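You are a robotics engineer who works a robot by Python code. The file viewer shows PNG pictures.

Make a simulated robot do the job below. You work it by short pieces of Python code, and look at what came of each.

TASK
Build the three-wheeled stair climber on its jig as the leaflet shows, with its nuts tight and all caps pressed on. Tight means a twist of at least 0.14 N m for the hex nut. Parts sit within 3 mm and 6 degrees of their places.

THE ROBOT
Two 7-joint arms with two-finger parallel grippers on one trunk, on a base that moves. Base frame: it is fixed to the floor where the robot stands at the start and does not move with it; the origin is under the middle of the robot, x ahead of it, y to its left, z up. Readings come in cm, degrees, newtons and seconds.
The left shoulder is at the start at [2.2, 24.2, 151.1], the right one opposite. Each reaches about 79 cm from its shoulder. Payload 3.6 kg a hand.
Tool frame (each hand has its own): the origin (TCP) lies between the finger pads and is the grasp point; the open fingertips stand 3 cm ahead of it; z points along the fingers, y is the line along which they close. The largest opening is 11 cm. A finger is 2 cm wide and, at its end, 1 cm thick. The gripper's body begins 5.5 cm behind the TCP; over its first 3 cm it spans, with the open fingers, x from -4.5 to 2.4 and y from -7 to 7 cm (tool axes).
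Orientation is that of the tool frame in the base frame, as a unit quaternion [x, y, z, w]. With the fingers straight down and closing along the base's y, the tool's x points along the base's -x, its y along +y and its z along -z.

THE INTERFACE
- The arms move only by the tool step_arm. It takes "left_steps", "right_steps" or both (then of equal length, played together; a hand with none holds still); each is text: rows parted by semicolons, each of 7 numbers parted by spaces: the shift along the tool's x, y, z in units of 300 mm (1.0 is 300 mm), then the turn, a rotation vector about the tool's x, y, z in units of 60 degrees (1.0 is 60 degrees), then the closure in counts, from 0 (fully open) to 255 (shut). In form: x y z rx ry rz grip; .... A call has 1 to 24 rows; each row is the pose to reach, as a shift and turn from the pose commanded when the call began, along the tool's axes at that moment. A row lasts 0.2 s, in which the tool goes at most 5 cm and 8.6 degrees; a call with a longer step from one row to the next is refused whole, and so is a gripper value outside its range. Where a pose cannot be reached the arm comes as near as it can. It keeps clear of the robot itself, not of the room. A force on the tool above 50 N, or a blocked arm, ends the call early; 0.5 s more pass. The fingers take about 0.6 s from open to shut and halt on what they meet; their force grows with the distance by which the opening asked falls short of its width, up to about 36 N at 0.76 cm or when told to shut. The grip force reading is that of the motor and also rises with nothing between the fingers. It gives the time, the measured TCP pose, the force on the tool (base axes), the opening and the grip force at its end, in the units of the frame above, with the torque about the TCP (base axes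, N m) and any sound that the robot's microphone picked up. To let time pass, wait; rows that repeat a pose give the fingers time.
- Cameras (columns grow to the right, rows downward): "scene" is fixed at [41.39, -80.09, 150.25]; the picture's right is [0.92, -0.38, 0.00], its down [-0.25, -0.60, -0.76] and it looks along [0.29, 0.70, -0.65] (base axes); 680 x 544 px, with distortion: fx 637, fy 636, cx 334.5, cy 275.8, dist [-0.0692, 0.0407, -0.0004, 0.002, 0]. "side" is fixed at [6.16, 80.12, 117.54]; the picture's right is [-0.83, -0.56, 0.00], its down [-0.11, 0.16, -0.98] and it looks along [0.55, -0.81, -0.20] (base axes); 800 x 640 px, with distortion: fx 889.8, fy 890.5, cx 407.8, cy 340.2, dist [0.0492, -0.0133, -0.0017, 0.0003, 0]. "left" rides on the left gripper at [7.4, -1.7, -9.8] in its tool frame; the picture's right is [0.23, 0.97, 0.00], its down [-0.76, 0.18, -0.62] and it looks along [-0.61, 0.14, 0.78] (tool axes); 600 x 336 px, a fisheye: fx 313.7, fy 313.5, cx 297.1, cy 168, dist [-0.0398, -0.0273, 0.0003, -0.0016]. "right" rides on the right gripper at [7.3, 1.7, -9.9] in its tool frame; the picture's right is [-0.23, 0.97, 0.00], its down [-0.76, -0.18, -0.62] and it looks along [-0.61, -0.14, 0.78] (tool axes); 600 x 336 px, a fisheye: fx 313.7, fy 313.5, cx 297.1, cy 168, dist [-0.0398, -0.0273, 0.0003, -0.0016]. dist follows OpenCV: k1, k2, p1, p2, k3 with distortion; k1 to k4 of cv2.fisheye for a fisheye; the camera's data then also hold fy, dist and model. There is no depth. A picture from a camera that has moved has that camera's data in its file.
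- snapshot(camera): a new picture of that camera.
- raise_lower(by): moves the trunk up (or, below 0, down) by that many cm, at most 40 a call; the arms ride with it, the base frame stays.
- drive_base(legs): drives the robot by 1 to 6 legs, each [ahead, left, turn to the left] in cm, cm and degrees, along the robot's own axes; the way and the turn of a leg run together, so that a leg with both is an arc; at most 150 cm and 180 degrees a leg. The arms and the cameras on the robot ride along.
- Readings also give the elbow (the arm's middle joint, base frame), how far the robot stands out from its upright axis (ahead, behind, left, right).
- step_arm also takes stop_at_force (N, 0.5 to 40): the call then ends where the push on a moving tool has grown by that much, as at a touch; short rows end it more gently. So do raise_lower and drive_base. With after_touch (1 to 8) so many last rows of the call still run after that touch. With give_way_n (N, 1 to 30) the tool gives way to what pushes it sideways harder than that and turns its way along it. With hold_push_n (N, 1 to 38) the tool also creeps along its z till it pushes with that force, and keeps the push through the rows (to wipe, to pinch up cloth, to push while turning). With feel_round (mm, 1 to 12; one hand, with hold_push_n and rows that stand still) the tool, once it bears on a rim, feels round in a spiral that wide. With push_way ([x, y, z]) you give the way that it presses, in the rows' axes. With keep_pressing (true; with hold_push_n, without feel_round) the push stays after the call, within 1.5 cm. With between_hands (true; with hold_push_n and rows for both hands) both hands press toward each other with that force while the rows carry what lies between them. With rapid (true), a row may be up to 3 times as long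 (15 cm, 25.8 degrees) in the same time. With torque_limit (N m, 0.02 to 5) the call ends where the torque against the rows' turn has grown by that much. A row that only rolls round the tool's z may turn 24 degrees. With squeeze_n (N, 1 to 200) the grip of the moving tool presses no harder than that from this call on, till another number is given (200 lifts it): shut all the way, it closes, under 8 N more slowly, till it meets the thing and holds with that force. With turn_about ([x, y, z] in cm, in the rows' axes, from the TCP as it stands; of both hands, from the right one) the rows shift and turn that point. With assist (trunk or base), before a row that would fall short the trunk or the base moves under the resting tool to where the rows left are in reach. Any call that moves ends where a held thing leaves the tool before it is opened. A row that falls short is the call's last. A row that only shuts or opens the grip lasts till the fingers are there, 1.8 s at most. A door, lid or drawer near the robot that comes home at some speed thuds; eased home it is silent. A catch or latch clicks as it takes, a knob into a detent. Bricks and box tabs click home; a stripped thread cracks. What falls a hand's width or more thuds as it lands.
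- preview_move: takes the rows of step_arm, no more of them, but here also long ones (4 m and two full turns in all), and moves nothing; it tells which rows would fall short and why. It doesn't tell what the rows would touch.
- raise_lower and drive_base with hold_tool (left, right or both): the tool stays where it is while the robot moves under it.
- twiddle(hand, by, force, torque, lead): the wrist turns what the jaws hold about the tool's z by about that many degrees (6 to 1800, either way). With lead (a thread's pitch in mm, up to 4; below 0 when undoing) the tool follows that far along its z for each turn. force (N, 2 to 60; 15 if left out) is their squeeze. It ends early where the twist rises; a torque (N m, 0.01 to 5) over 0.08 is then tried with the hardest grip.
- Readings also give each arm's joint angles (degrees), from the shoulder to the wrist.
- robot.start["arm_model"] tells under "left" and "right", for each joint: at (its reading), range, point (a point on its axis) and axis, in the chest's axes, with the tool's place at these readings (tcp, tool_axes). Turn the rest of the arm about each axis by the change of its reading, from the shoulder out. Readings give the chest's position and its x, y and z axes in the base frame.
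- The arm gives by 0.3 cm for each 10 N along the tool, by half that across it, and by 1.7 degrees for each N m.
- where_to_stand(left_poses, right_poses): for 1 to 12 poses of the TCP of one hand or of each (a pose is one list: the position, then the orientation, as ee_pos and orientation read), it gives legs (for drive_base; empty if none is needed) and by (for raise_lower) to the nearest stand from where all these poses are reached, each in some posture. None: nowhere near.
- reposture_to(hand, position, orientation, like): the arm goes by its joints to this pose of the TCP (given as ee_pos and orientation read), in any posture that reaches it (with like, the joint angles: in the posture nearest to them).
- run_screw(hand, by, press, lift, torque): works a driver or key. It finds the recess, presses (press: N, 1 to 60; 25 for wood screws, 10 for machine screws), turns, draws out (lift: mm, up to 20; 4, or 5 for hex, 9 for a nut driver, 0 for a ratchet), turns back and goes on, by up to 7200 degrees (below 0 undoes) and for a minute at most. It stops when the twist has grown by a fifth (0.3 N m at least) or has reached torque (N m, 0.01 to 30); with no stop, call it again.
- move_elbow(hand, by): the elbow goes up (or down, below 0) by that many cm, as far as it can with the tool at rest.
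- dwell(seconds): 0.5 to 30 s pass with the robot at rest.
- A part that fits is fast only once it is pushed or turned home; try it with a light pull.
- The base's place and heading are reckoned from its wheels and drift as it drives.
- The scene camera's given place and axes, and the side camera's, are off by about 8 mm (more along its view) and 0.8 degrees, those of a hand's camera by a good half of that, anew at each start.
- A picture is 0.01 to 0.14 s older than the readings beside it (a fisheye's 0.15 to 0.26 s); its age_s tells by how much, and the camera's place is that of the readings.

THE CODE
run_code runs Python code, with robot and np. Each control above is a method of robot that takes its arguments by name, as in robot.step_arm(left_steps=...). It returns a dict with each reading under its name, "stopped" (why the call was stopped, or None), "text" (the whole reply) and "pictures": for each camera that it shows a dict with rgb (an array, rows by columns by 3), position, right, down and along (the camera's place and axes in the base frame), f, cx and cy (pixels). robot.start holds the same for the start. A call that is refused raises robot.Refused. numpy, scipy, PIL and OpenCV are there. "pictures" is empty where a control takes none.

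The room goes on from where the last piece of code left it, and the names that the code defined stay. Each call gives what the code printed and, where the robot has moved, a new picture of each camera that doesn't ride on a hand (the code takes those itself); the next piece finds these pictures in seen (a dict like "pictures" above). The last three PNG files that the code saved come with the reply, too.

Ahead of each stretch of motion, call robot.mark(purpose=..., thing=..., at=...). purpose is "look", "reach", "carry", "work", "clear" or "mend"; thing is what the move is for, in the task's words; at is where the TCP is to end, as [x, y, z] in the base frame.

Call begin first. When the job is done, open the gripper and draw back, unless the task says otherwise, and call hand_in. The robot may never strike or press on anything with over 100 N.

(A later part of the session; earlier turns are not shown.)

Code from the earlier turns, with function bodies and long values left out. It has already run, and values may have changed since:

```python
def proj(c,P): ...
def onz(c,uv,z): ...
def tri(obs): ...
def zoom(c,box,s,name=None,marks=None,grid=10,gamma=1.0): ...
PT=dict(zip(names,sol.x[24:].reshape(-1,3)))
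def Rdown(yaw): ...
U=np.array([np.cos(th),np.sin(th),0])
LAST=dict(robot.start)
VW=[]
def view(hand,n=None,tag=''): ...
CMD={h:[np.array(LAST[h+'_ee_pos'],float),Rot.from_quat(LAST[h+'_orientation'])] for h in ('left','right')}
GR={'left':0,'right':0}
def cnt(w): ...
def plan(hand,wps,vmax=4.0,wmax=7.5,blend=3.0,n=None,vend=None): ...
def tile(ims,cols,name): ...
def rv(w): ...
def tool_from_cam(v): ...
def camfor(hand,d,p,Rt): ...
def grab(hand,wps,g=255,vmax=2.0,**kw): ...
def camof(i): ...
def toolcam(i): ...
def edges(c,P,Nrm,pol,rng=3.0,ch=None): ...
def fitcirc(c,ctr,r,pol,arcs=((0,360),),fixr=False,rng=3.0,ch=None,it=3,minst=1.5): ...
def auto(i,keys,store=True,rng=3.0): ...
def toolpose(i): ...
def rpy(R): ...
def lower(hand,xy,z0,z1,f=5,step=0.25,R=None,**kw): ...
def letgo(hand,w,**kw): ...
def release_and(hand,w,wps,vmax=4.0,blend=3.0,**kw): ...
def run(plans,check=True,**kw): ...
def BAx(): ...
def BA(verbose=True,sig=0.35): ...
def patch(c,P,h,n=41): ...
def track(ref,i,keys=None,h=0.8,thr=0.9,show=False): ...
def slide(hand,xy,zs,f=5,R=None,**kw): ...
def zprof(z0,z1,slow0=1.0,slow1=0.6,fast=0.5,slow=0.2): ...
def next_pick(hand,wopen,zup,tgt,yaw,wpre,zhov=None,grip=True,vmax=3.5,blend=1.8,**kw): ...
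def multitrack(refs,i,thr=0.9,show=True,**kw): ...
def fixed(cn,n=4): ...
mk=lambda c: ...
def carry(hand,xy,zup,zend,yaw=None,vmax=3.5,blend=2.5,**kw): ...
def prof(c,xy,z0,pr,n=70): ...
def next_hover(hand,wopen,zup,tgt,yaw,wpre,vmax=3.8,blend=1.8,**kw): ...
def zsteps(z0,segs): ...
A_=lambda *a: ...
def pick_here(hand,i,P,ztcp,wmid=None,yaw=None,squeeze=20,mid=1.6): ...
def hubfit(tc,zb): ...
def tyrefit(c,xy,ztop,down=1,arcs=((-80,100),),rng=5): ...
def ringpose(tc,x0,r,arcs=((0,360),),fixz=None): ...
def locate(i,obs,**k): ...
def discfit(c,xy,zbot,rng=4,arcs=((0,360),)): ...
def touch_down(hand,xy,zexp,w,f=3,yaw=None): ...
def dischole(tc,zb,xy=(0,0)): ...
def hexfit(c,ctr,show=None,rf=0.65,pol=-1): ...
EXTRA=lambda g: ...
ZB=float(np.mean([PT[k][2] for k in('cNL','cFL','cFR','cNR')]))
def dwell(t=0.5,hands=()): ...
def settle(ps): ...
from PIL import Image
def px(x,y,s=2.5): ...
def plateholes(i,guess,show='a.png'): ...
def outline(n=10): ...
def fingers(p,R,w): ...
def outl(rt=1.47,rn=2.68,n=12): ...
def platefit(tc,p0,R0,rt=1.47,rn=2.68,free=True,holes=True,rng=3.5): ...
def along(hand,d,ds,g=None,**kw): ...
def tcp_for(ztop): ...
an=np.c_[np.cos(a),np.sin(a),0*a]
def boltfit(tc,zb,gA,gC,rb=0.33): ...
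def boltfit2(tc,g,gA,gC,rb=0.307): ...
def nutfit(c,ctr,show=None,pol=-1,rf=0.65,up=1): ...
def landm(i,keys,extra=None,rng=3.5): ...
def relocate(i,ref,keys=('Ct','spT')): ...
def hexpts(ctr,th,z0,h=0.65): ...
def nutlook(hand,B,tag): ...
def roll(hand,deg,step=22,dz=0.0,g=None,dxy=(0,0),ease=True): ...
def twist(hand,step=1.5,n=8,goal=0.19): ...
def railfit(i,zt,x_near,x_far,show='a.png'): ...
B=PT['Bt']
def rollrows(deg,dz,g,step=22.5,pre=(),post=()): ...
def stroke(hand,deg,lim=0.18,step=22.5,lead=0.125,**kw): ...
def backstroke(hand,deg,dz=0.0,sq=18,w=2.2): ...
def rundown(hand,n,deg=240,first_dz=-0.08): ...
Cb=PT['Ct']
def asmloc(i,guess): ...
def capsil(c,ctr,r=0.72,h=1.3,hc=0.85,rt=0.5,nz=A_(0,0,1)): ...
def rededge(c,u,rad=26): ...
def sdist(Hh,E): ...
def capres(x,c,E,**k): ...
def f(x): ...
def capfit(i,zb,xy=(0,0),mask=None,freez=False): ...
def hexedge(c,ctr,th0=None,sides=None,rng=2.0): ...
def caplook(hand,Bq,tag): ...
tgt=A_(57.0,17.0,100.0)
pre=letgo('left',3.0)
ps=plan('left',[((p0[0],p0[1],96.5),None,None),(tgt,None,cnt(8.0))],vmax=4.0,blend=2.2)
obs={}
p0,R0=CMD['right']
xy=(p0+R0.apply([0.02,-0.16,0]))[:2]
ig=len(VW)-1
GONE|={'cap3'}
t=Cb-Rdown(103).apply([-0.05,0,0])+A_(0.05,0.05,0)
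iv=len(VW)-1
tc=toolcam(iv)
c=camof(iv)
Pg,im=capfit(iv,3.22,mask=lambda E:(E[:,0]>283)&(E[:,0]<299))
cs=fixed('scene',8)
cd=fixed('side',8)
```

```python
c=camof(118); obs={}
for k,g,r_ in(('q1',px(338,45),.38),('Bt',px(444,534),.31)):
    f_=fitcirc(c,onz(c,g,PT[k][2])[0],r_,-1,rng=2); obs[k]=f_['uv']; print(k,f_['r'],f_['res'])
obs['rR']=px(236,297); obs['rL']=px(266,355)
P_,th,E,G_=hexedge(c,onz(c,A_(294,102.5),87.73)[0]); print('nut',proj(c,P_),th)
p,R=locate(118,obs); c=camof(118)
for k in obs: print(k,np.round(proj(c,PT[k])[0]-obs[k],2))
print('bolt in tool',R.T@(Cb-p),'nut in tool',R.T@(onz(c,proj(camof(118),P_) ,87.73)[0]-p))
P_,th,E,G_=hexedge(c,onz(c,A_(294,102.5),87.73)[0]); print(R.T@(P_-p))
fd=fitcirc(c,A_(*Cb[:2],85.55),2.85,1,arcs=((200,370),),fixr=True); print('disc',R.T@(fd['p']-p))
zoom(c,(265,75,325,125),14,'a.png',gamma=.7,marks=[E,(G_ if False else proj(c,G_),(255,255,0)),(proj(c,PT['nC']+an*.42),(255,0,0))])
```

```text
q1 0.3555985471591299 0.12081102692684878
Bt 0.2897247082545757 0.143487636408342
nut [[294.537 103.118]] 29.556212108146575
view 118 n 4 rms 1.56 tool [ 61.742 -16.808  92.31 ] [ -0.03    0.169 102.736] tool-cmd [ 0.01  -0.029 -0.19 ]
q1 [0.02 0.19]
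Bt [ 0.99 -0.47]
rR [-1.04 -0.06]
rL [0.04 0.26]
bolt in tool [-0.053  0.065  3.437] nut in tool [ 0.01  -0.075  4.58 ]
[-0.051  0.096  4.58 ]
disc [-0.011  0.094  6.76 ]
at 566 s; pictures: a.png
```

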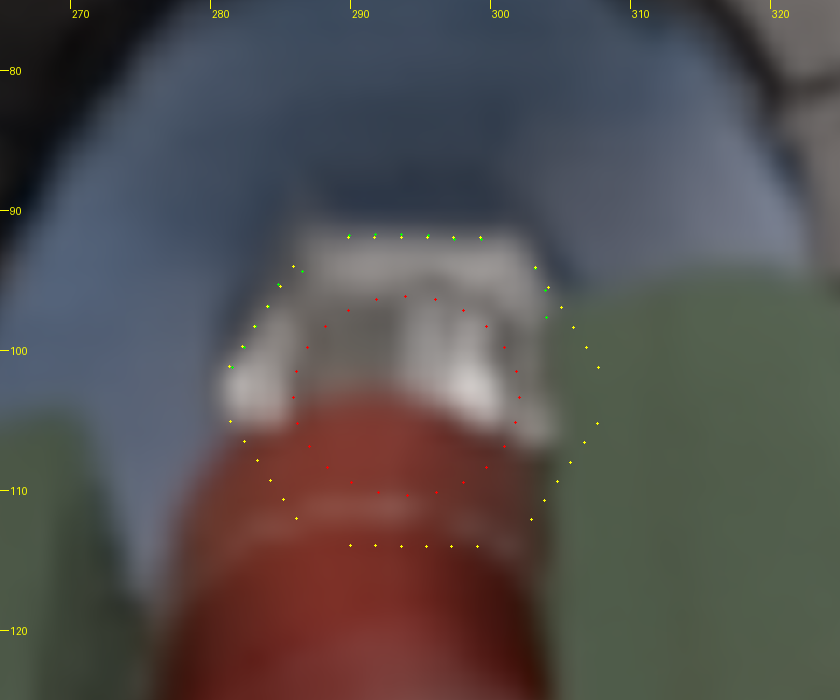

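```python
p0,R0=CMD['right']; xy=(p0+R0.apply([0.0,0.12,0]))[:2]
robot.mark(purpose='work',thing='red cap',at=[Cb[0],Cb[1],91.3])
r=slide('right',xy,[p0[2]-0.02]+zsteps(p0[2]-0.02,[(91.9,.1),(90.7,.13)]),f=12)
iv=caplook('right',Cb,'cap3 pushed')
```

```text
t 570.0 stopped: stopped in row 17 (right hand): the force on the tool changed by as much as was asked; the commanded pose now lies on the row's line, as far along as the tool got
  right [61.66, -16.83, 91.14] rpy [ -0.41  -0.04 102.66] F [0.9, -0.3, 3.3] T [-0.01, 0.01, -0.04] open 1.4 gf 27.9 elb [67.55, -45.12, 113.42] q [101.7, 28.7, -97.2, 123.8, 117.6, -101.4, 37.0]
   ["right joints allow a turn about the tool's z of: [180.0, -240.0]", 'heard: snap', "stopped in row 17 (right hand): the force on the tool changed by as much as was asked; the commanded pose now lies on the row's line, as far along as the tool got"]
   meas-cmd [ 0.045 -0.024  0.44 ]
view 119 right cap3 pushed [ 61.72 -24.27 101.09] [ 61.66 -16.83  91.14]
at 570 s; pictures: scene, side, a.png
```

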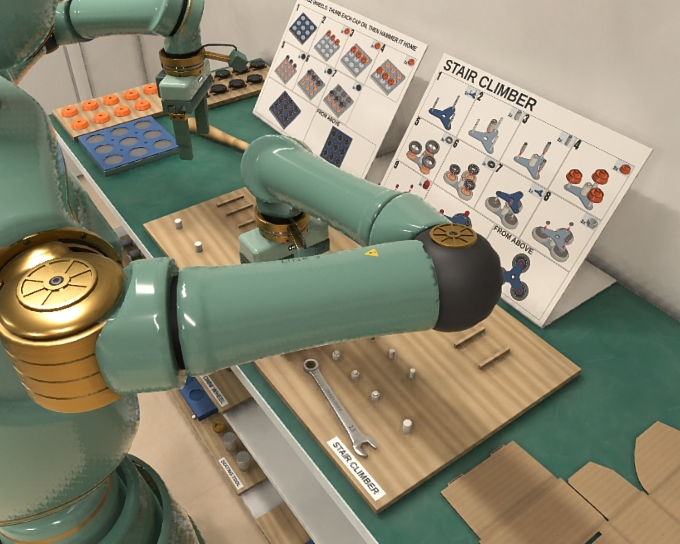

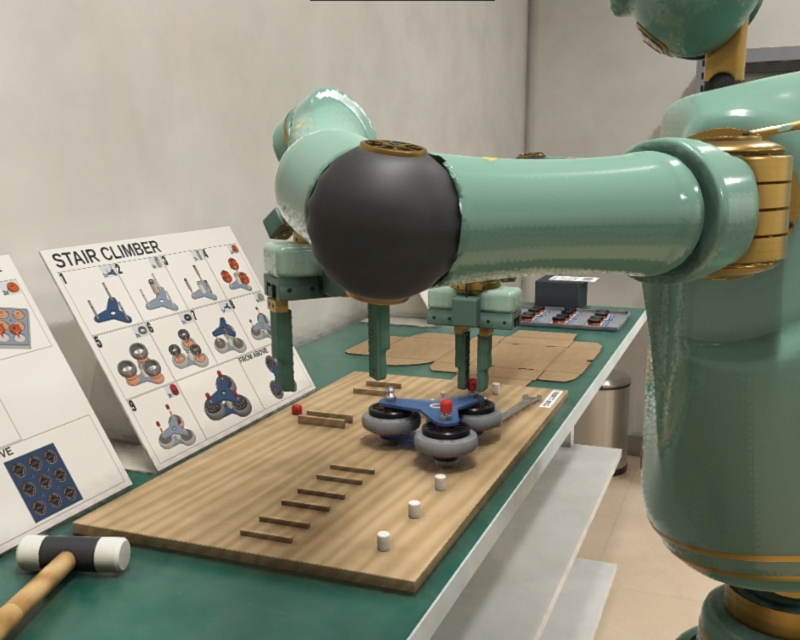

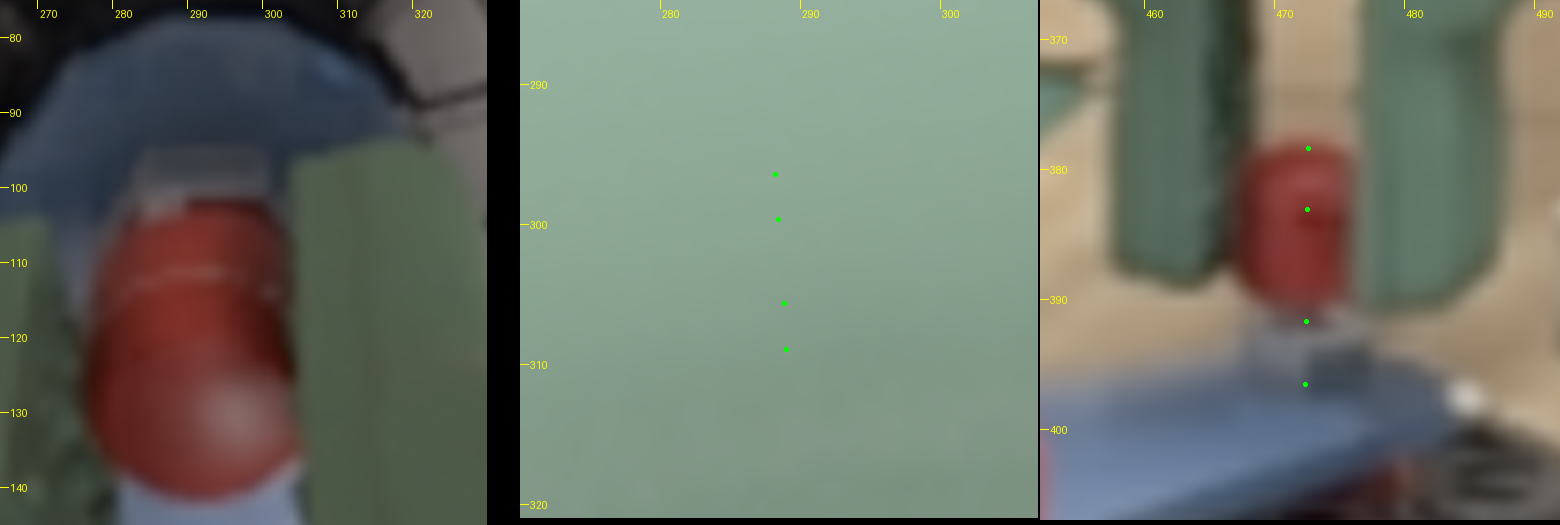

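```python
Pt_,res=tri([(cs,A_(653,149)),(cd,A_(231,227))]); Pb_,res2=tri([(cs,A_(543,326)),(cd,A_(315,388))])
print(Pt_,Pt_@U,res,Pb_,Pb_@U,res2); ul=Pb_@U+(Pt_@U-Pb_@U)*(90-Pb_[2])/(Pt_[2]-Pb_[2]); print('leaflet u at z=90:',ul)
C2=A_(88.45,-13.1,82.6); yaw2=103.0 if ul>92.5 else 13.0
robot.mark(purpose='reach',thing='red cap',at=[C2[0],C2[1],84.6])
r=next_hover('right',2.8,94.2,(C2[0]+0.1,C2[1]+0.05,86.75),yaw2,2.8,vmax=4.0,blend=1.6)
v=view('right',tag='above cap2'); iv=len(VW)-1; c=camof(iv)
zoom(c,(0,0,600,336),2.5,'b.png',grid=50,marks=[proj(c,[PT[k] for k in('At','Bt','Ct','spT','rR','rL','q1','q2','q3')])])
Pc_,im=capfit(iv,LAST['right_ee_pos'][2]-ZB); im.save('a.png')
```

```text
[112.403 -25.403 106.362] 103.92136552024485 [array([-0.5,  1.4]), array([-0.6, -1.1])] [ 98.212 -28.662  80.454] 89.3605260021263 [array([-0.4,  0.8]), array([-0.6, -0.6])]
leaflet u at z=90: 94.72558208199519
t 574.1 stopped: None
  right [88.47, -13.11, 86.91] rpy [ -0.3    0.2  102.66] F [-0.3, 0.4, 0.9] T [0.03, 0.0, -0.02] open 2.82 gf 0.1 elb [66.99, -32.38, 108.92] q [92.2, 5.7, -86.4, 40.4, 113.8, -102.3, -23.0]
   ["right joints allow a turn about the tool's z of: [200.0, -150.0]"]
   meas-cmd [-0.04 -0.12  0.16]
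view 120 right above cap2 [ 88.67 -20.58  96.76] [ 88.47 -13.11  86.91]
cap base in tool [-0.071  0.133  5.5  ] res 0.10 108
at 574 s; pictures: scene, side, b.png, a.png
```

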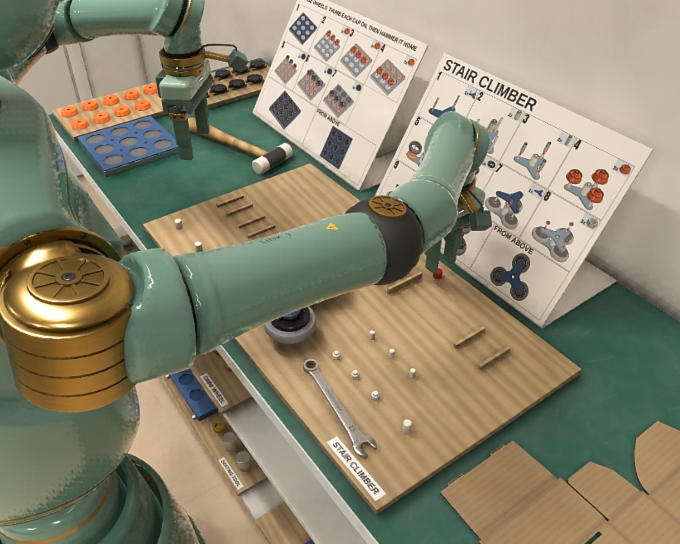

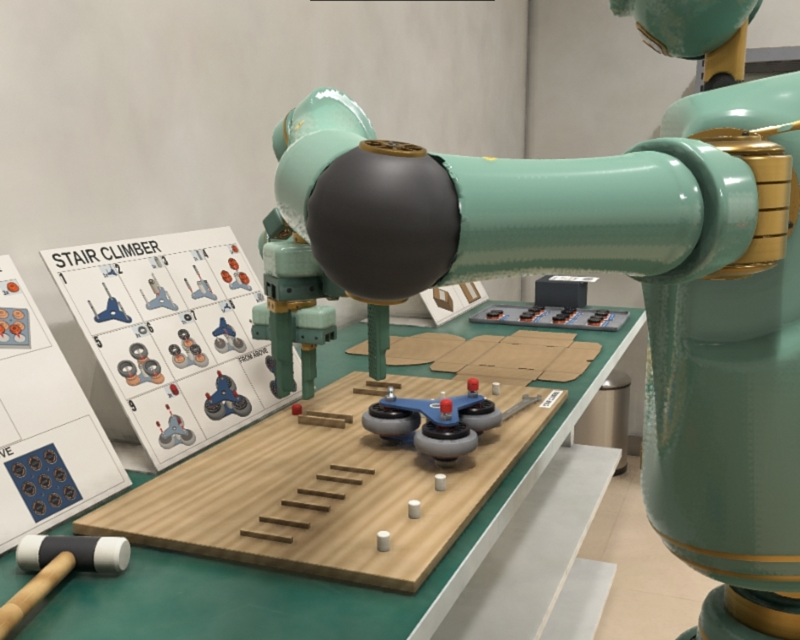

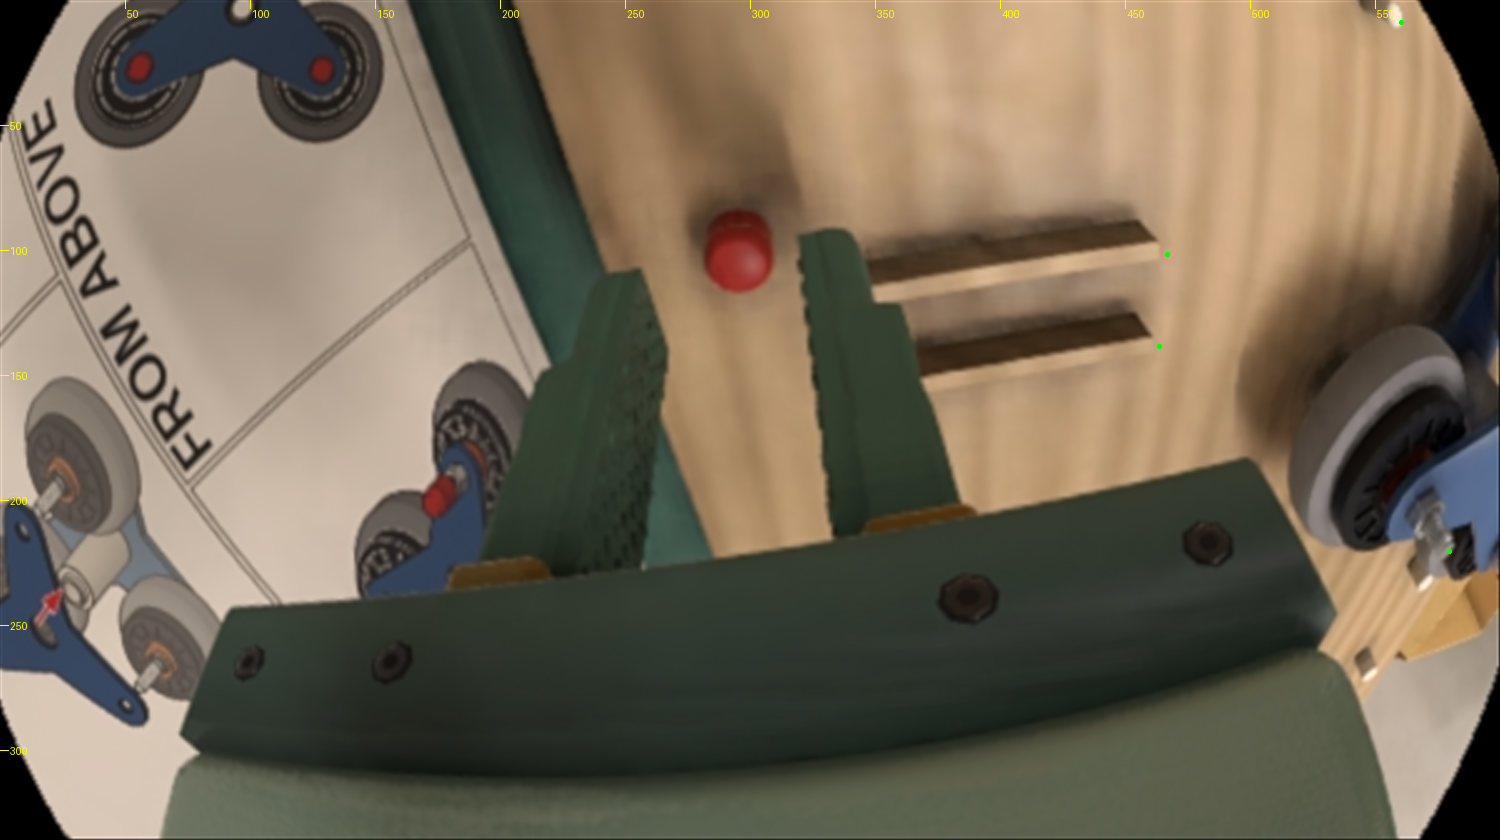

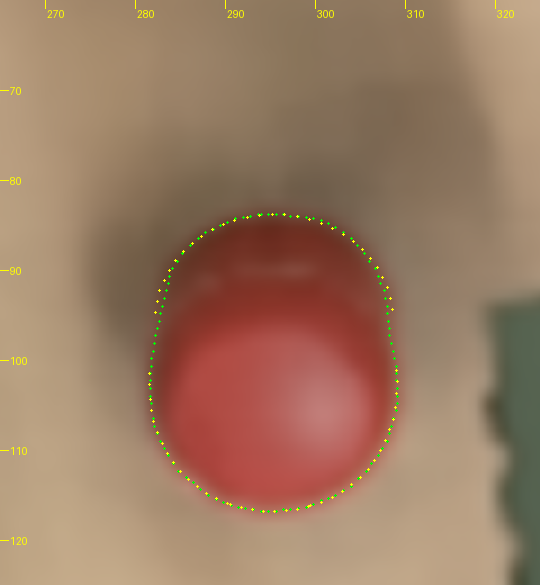

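```python
tc=toolcam(120); print('rail edge',onz(tc,np.array([px(880,285),px(1158,242)]),4.3))
p0,R0=CMD['right']; xy=(p0+R0.apply([-0.06,0.12,0]))[:2]
r=grab('right',[((xy[0],xy[1],85.9),None,cnt(2.1)),((xy[0],xy[1],p0[2]-2.22),None,None)],squeeze_n=30)
v=view('right',tag='cap2 gripped'); ig=len(VW)-1
Pg,im=capfit(ig,3.25,mask=lambda E:(E[:,0]>283)&(E[:,0]<299))
if 1.3<LAST['right_opening']<1.5 and not r['stopped']:
    GONE|={'cap2'}
    robot.mark(purpose='carry',thing='red cap',at=[B[0],B[1],92.3])
    t=B-Rdown(103).apply([Pg[0],0,0])+A_(0.0,0.1,0)
    r=carry('right',t[:2],93.7,92.45,yaw=103,vmax=3.6,blend=1.8)
    v=view('right',tag='cap2 near B'); iv=len(VW)-1; tc=toolcam(iv); c=camof(iv)
    zoom(c,(0,0,600,336),2.5,'b.png',grid=50,marks=[proj(c,[PT[k] for k in('At','Bt','Ct','spT','rR','rL','r1b','r1a','q1','q2','q3','peg1','peg2','peg3')])])
    Pg2,im2=capfit(iv,3.25,mask=lambda E:(E[:,0]>283)&(E[:,0]<299))
    cs=fixed('scene',8); cd=fixed('side',8)
    tile([im,im2,zoom(cd,(368,362,413,412),11,gamma=0.8)],3,'a.png')
```

```text
rail edge [[-1.141  2.921  4.3  ]
 [-1.122  9.452  4.3  ]]
t 575.7 stopped: None
  right [88.47, -13.06, 84.78] rpy [ -0.14   0.18 102.66] F [0.6, 0.7, 2.2] T [-0.04, 0.03, -0.01] open 1.42 gf 28.5 elb [66.61, -32.03, 107.89] q [90.2, 4.8, -86.4, 38.5, 111.6, -99.8, -25.0]
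   ["right joints allow a turn about the tool's z of: [200.0, -150.0]"]
   meas-cmd [ 0.09  -0.101  0.25 ]
view 121 right cap2 gripped [ 88.48 -20.58  94.58] [ 88.47 -13.06  84.78]
cap base in tool [-0.009 -0.016  3.25 ] res 0.44 39
t 578.6 stopped: None
  right [69.36, -9.41, 92.44] rpy [ -0.14   0.18 102.66] F [0.6, -0.2, -0.1] T [0.01, -0.02, 0.0] open 1.41 gf 28.1 elb [68.16, -38.01, 113.4] q [101.7, 16.6, -93.8, 97.2, 122.5, -104.4, 23.7]
   ["right joints allow a turn about the tool's z of: [190.0, -220.0]"]
   meas-cmd [-0.144 -0.006 -0.01 ]
view 122 right cap2 near B [ 69.43 -16.76 102.3 ] [69.36 -9.41 92.44]
cap base in tool [-0.036 -0.005  3.25 ] res 0.33 38
at 579 s; pictures: scene, side, b.png, a.png
```

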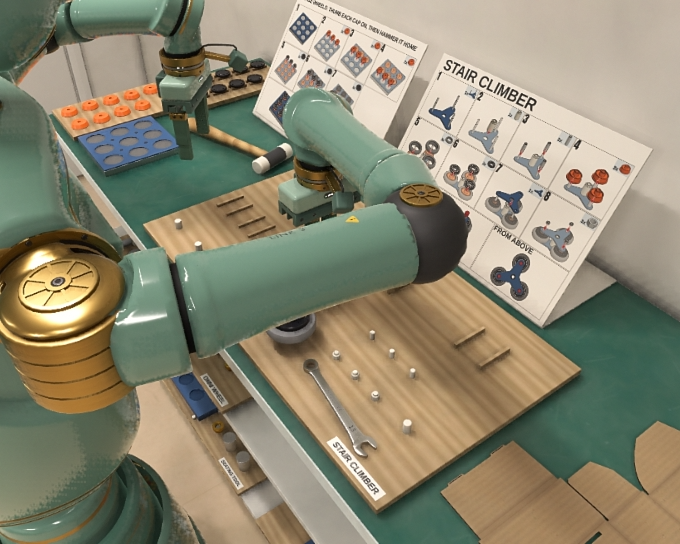

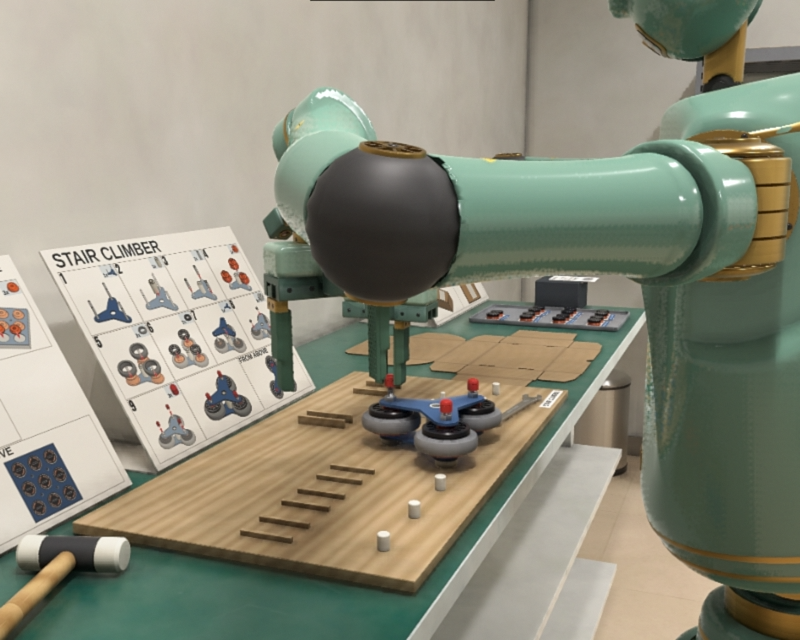

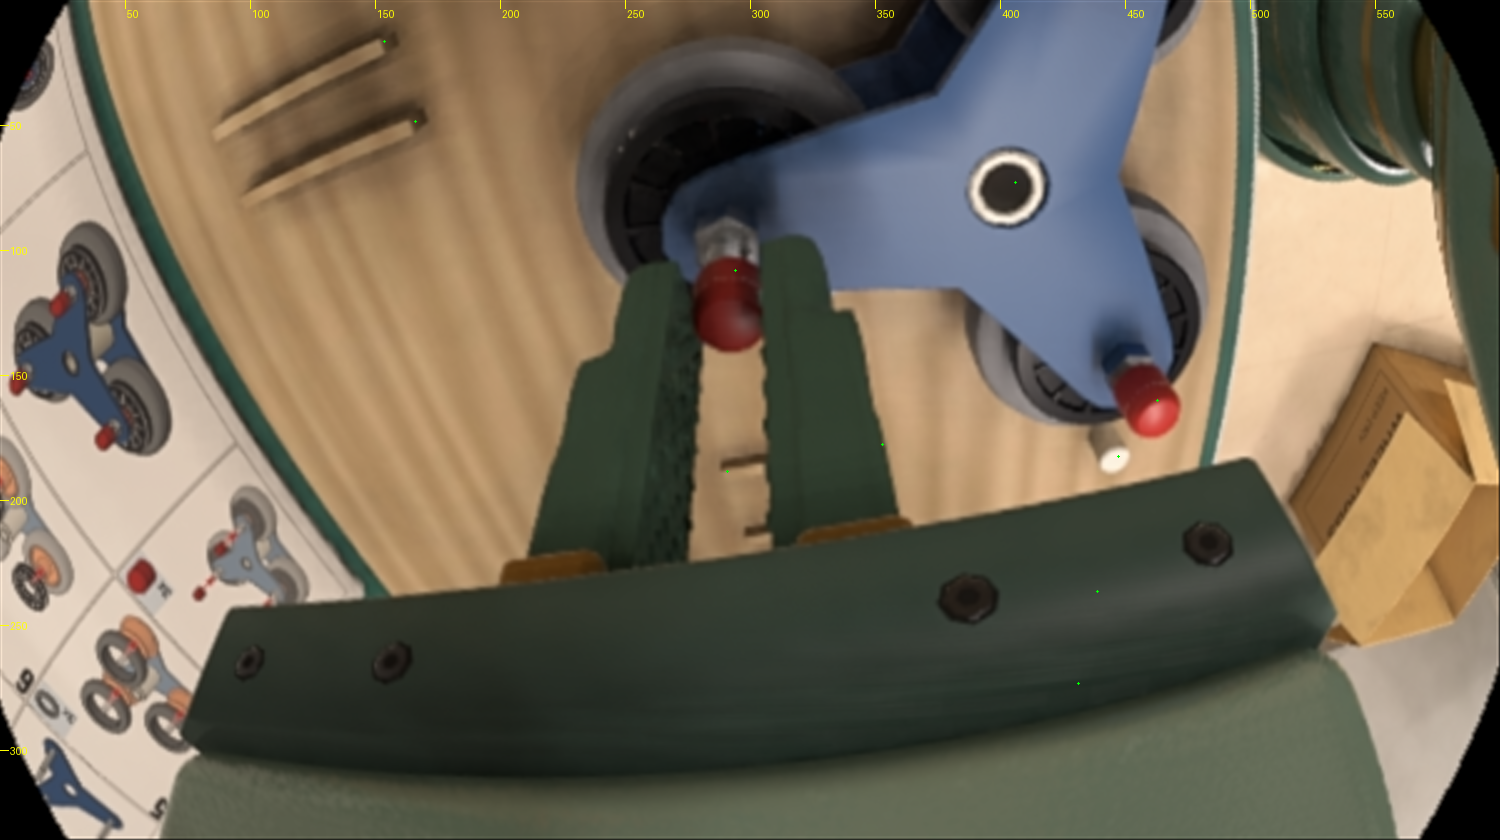

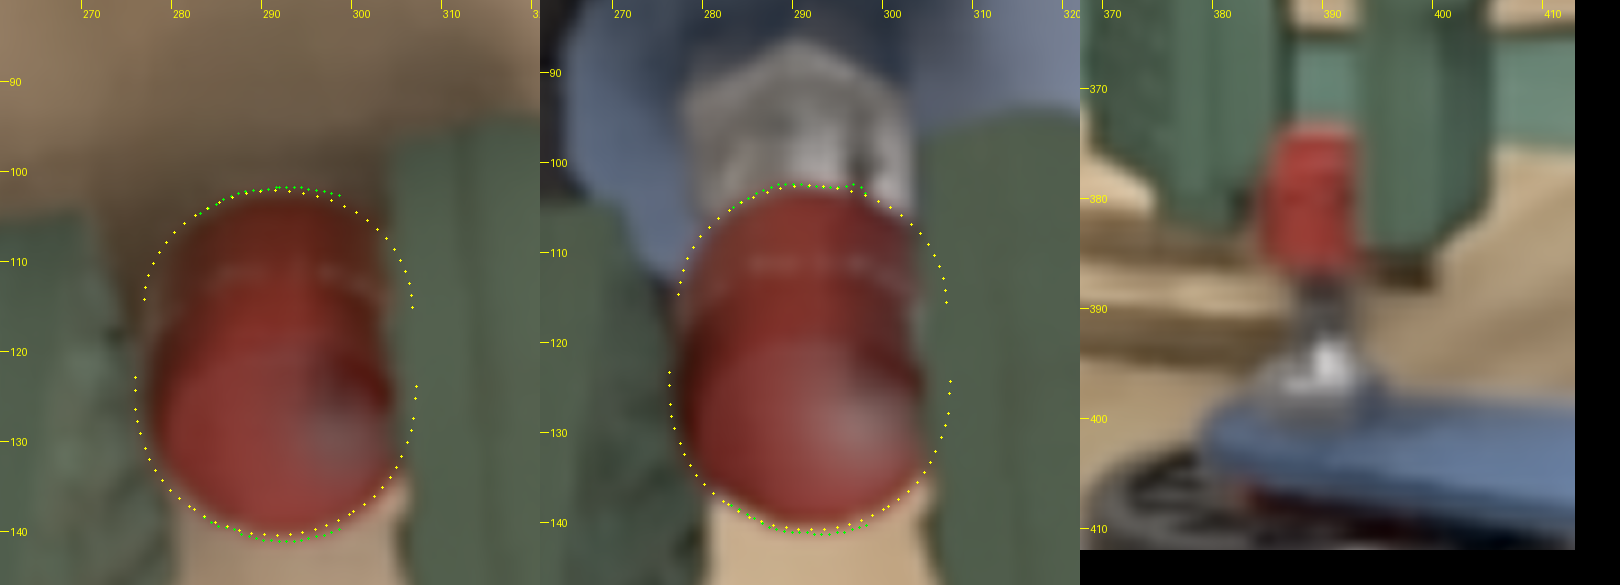

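```python
c=camof(122); obs={}
for k,g,r_,pol in(('peg3',px(1114,459),.6,-1),('spT',px(1007,187),.62,1)):
    f_=fitcirc(c,onz(c,g,PT[k][2])[0],r_,pol,rng=2); obs[k]=f_['uv']; print(k,f_['r'],f_['res'])
obs['rR']=px(381,46); obs['rL']=px(412,126)
P_,th,E,G_=hexedge(c,onz(c,A_(290.7,98.5),87.73)[0]); obs['nB']=proj(c,P_)[0]
p,R=locate(122,obs); c=camof(122)
for k in obs: print(k,np.round(proj(c,PT[k])[0]-obs[k],2))
print('bolt in tool',R.T@(B-p),'nut in tool',R.T@(onz(c,obs['nB'],87.73)[0]-p))
zoom(c,(265,75,325,125),14,'a.png',gamma=.7,marks=[E,(proj(c,PT['nB']+an*.42),(255,0,0))])
```

```text
peg3 0.5889316248943518 0.13632961434994056
spT 0.6161251165121724 0.10918492051421605
view 122 n 5 rms 0.96 tool [69.382 -9.367 92.443] [ -0.341   0.18  102.698] tool-cmd [-0.123  0.037 -0.007]
peg3 [-0.26 -0.22]
spT [ 0.43 -0.71]
rR [0.09 0.2 ]
rL [-0.29 -0.09]
nB [0.07 0.41]
bolt in tool [ 0.141 -0.068  3.55 ] nut in tool [ 0.162 -0.059  4.714]
at 579 s; pictures: a.png
```

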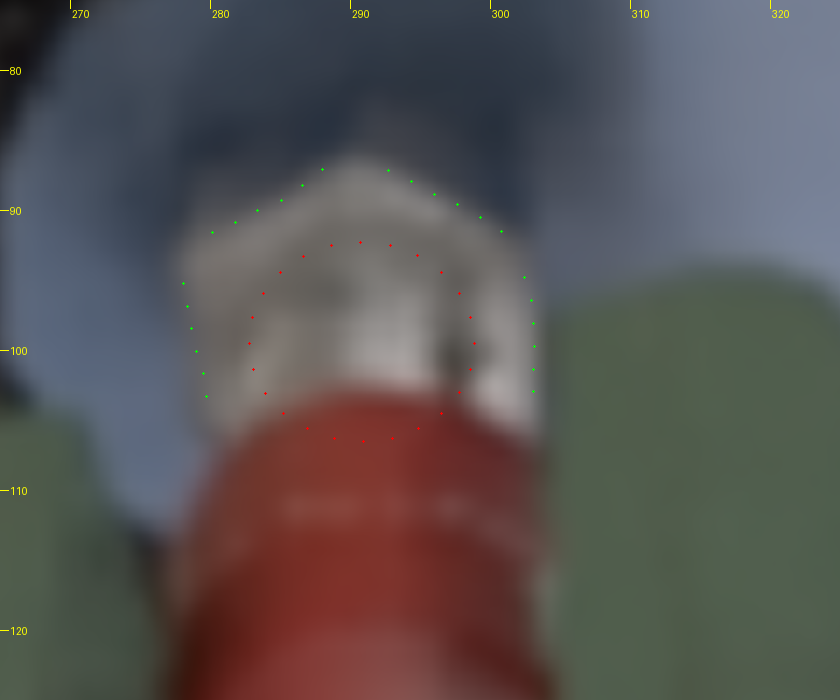

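```python
p0,R0=CMD['right']; xy=(p0+R0.apply([0.18,-0.03,0]))[:2]
robot.mark(purpose='work',thing='red cap',at=[B[0],B[1],91.3])
r=slide('right',xy,[p0[2]-0.02]+zsteps(p0[2]-0.02,[(91.9,.1),(90.6,.13)]),f=12)
iv=caplook('right',B,'cap2 pushed')
```

```text
t 582.6 stopped: stopped in row 17 (right hand): the force on the tool changed by as much as was asked; the commanded pose now lies on the row's line, as far along as the tool got
  right [69.53, -9.57, 91.52] rpy [ -0.3    0.2  102.66] F [-2.0, -1.9, 3.4] T [-0.08, 0.09, -0.03] open 1.41 gf 29.1 elb [68.23, -38.55, 112.87] q [100.3, 16.9, -94.1, 97.1, 120.7, -103.6, 23.0]
   ["right joints allow a turn about the tool's z of: [190.0, -220.0]", 'heard: snap', "stopped in row 17 (right hand): the force on the tool changed by as much as was asked; the commanded pose now lies on the row's line, as far along as the tool got"]
   meas-cmd [-0.044  0.003  0.92 ]
view 123 right cap2 pushed [ 69.6  -17.15 101.33] [69.53 -9.57 91.52]
at 583 s; pictures: scene, side, a.png
```

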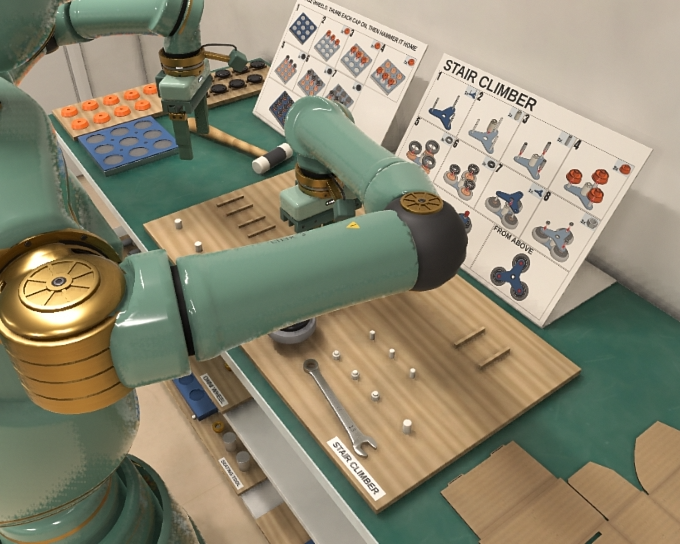

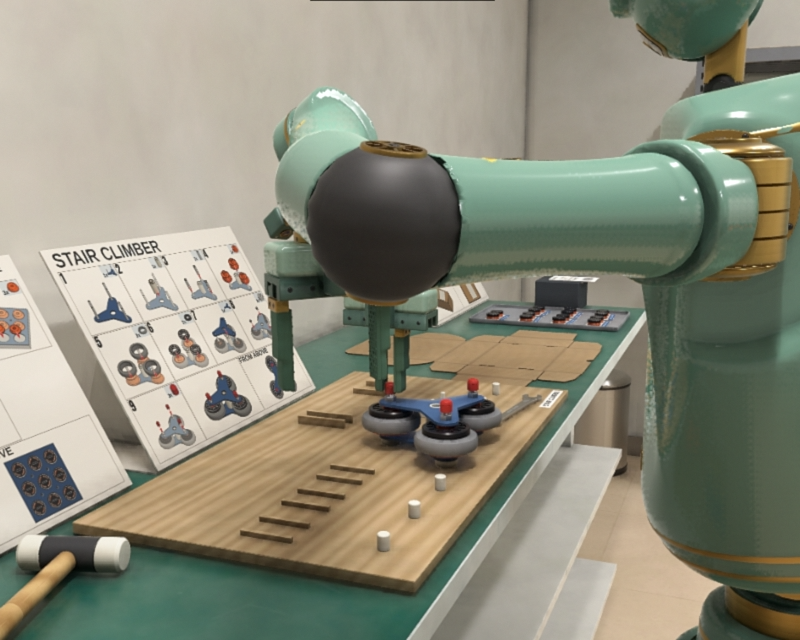

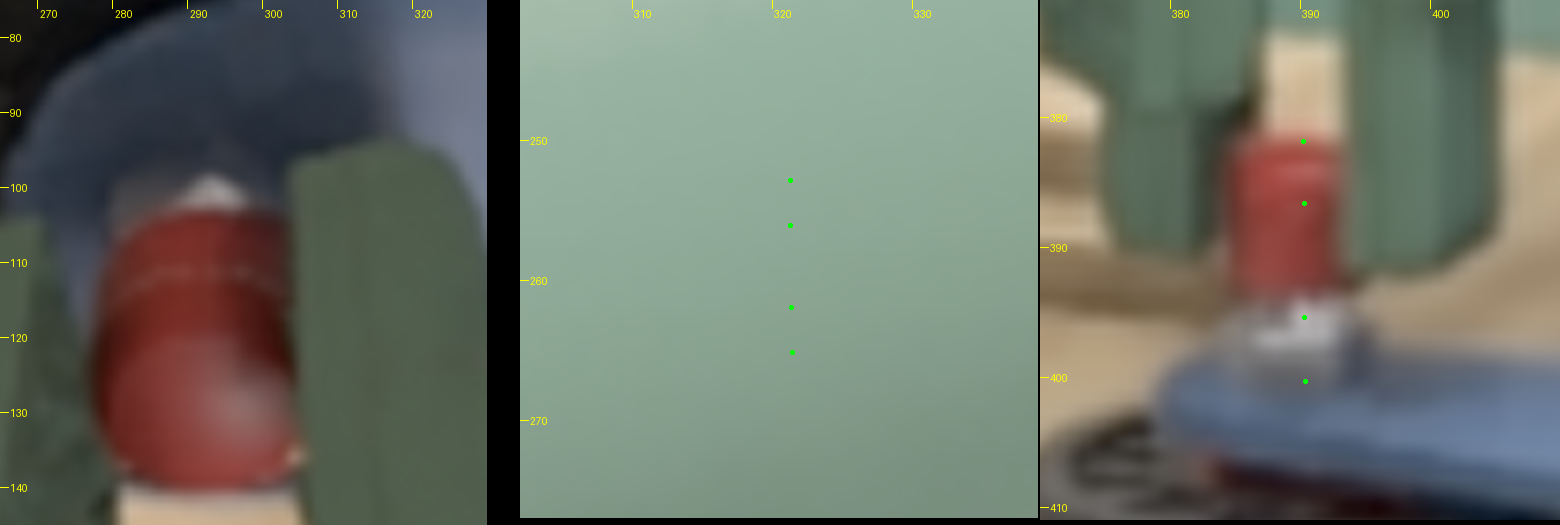

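```python
p0,R0=CMD['right']; tgt=A_(69.0,-42.0,100.0)
robot.mark(purpose='clear',thing='red cap',at=list(tgt))
pre=letgo('right',3.0); GR['right']=cnt(3.0)
ps=plan('right',[((p0[0],p0[1],96.5),None,None),(tgt,80.0,cnt(8.0))],vmax=4.0,blend=2.2)
r=run({'right':pre+ps})
cs=fixed('scene',12); cd=fixed('side',12)
mk=np.array([A_(*PT[k][:2],z) for k in('At','Bt','Ct') for z in(89.4,87.73)])
tile([zoom(cs,(220,235,360,355),6,gamma=0.8),zoom(cd,(355,360,515,480),6,gamma=0.8)],2,'a.png')
v=view('right',tag='final'); v2=view('left',tag='final')
tile([zoom(camof(len(VW)-2),(0,0,600,336),1.5,grid=0),zoom(camof(len(VW)-1),(0,0,600,336),1.5,grid=0)],2,'b.png')
```

```text
t 587.1 stopped: None
  right [68.73, -41.96, 99.87] rpy [-0.32 -0.03 79.54] F [-0.5, -0.3, 0.5] T [-0.02, 0.01, -0.01] open 7.98 gf 0.0 elb [52.87, -66.04, 115.79] q [116.4, 77.1, -95.4, 126.5, 137.5, -117.2, 22.4]
   ["right joints allow a turn about the tool's z of: [150.0, -200.0]"]
   meas-cmd [-0.27  0.04 -0.13]
view 124 right final [ 65.8  -48.76 109.68] [ 68.73 -41.96  99.87]
view 125 left final [ 64.62  14.9  109.63] [57.37 17.3  99.77]
at 587 s; pictures: scene, side, a.png, b.png
```

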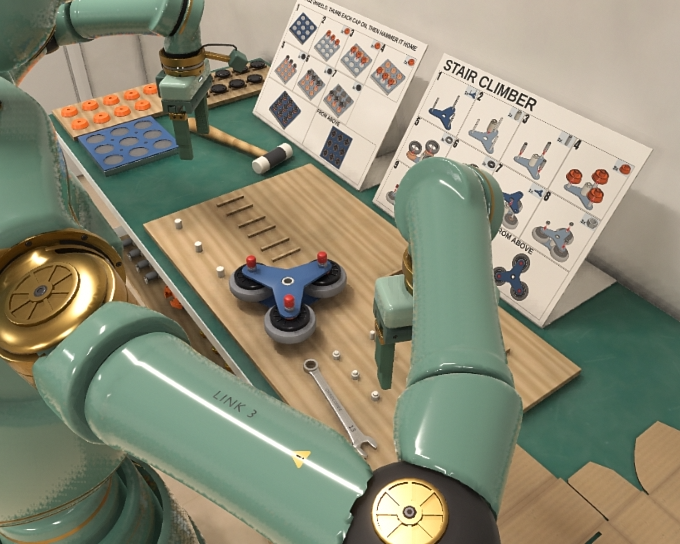

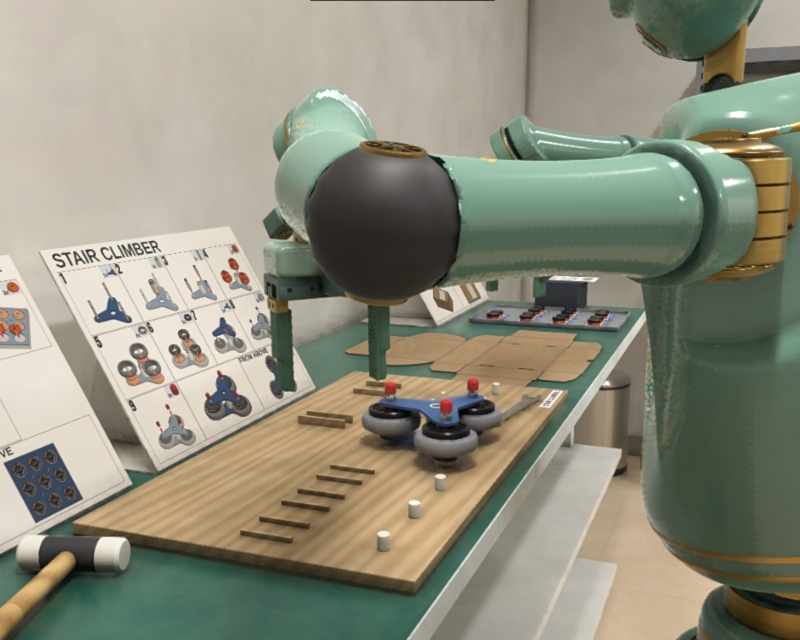

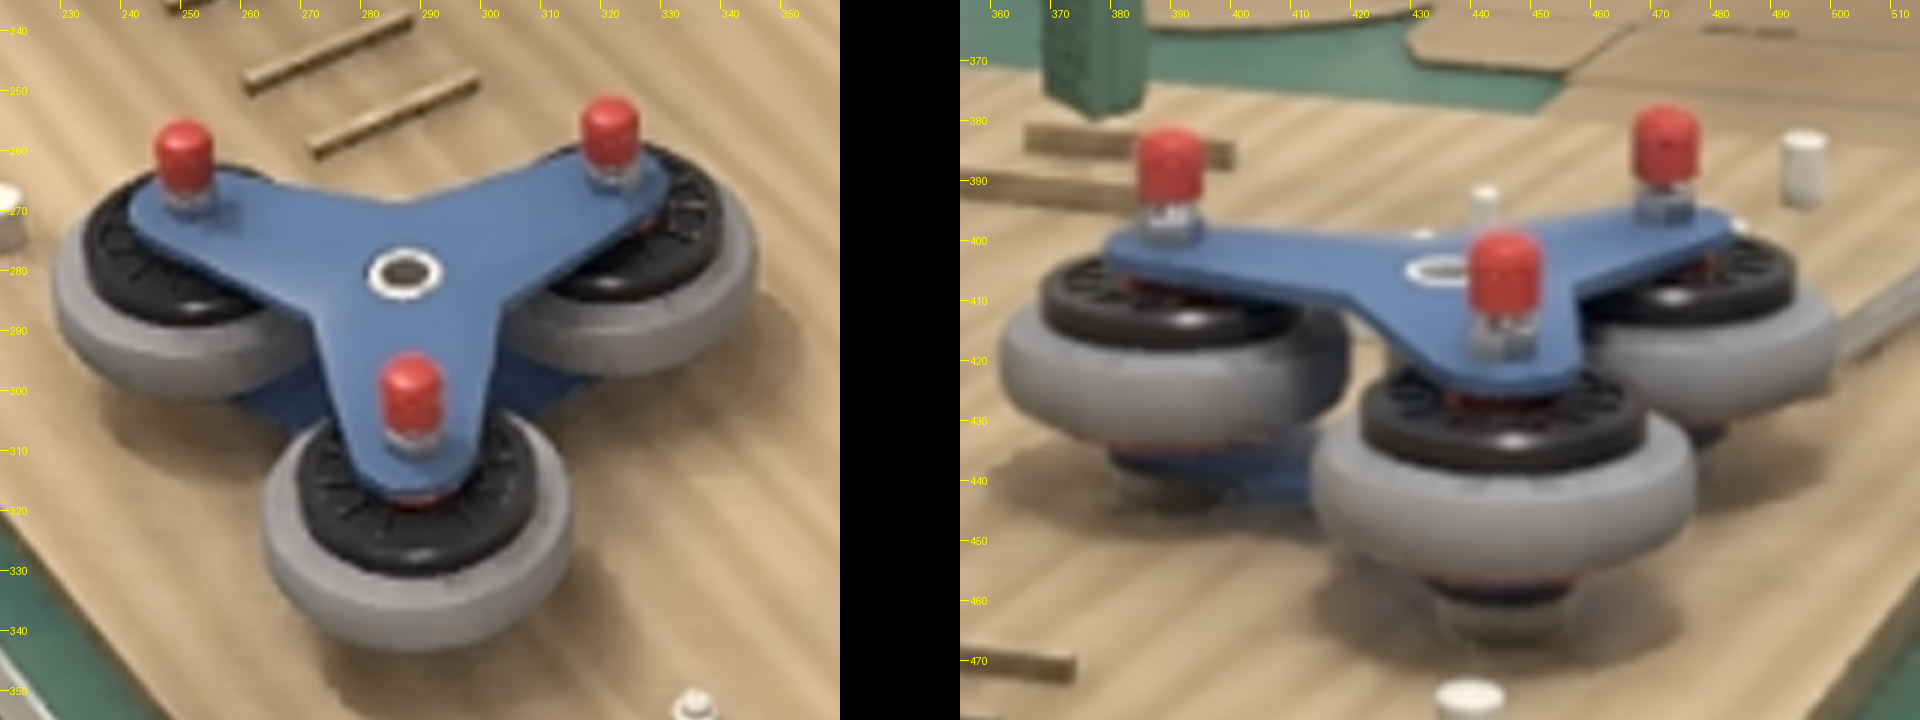

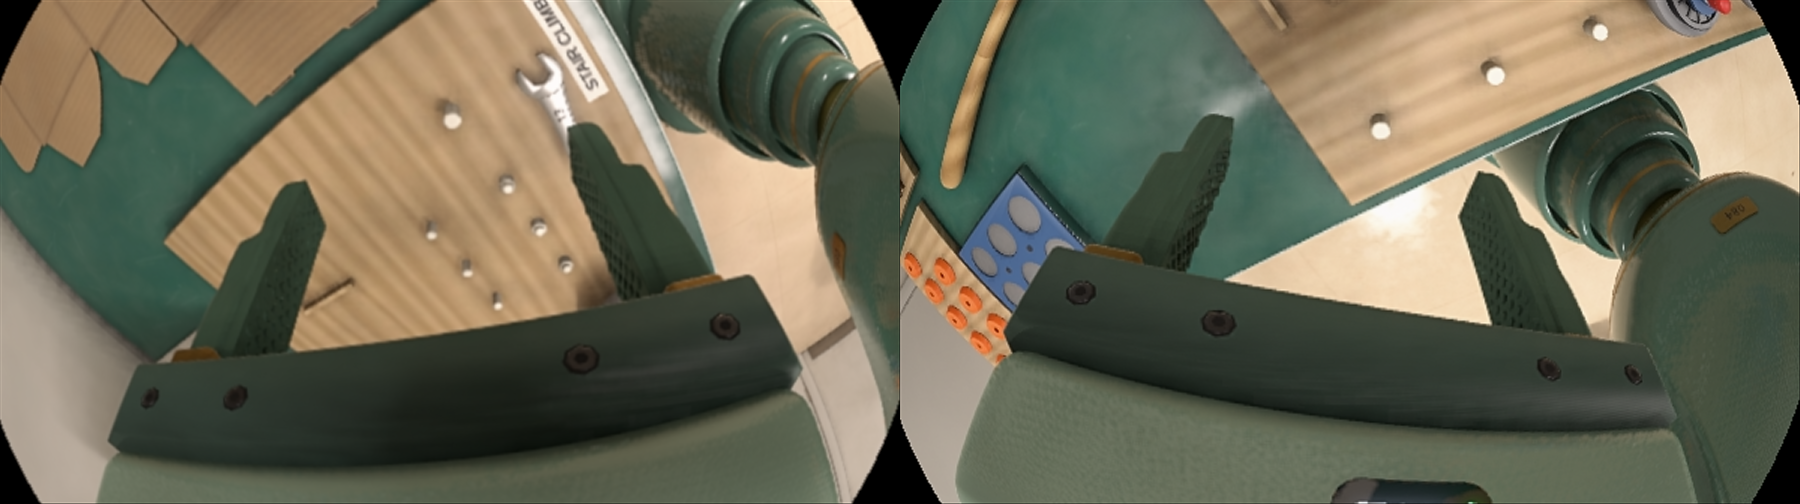

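```python
s0=robot.start['pictures']
ims=[Image.fromarray(np.asarray(s0['scene']['rgb']).astype(np.uint8)),Image.fromarray(np.clip(cs['rgb'],0,255).astype(np.uint8))]
tile(ims,2,'a.png')
ims=[Image.fromarray(np.asarray(s0['side']['rgb']).astype(np.uint8)),Image.fromarray(np.clip(cd['rgb'],0,255).astype(np.uint8))]
tile(ims,2,'b.png')
```

```text
at 587 s; pictures: a.png, b.png
```

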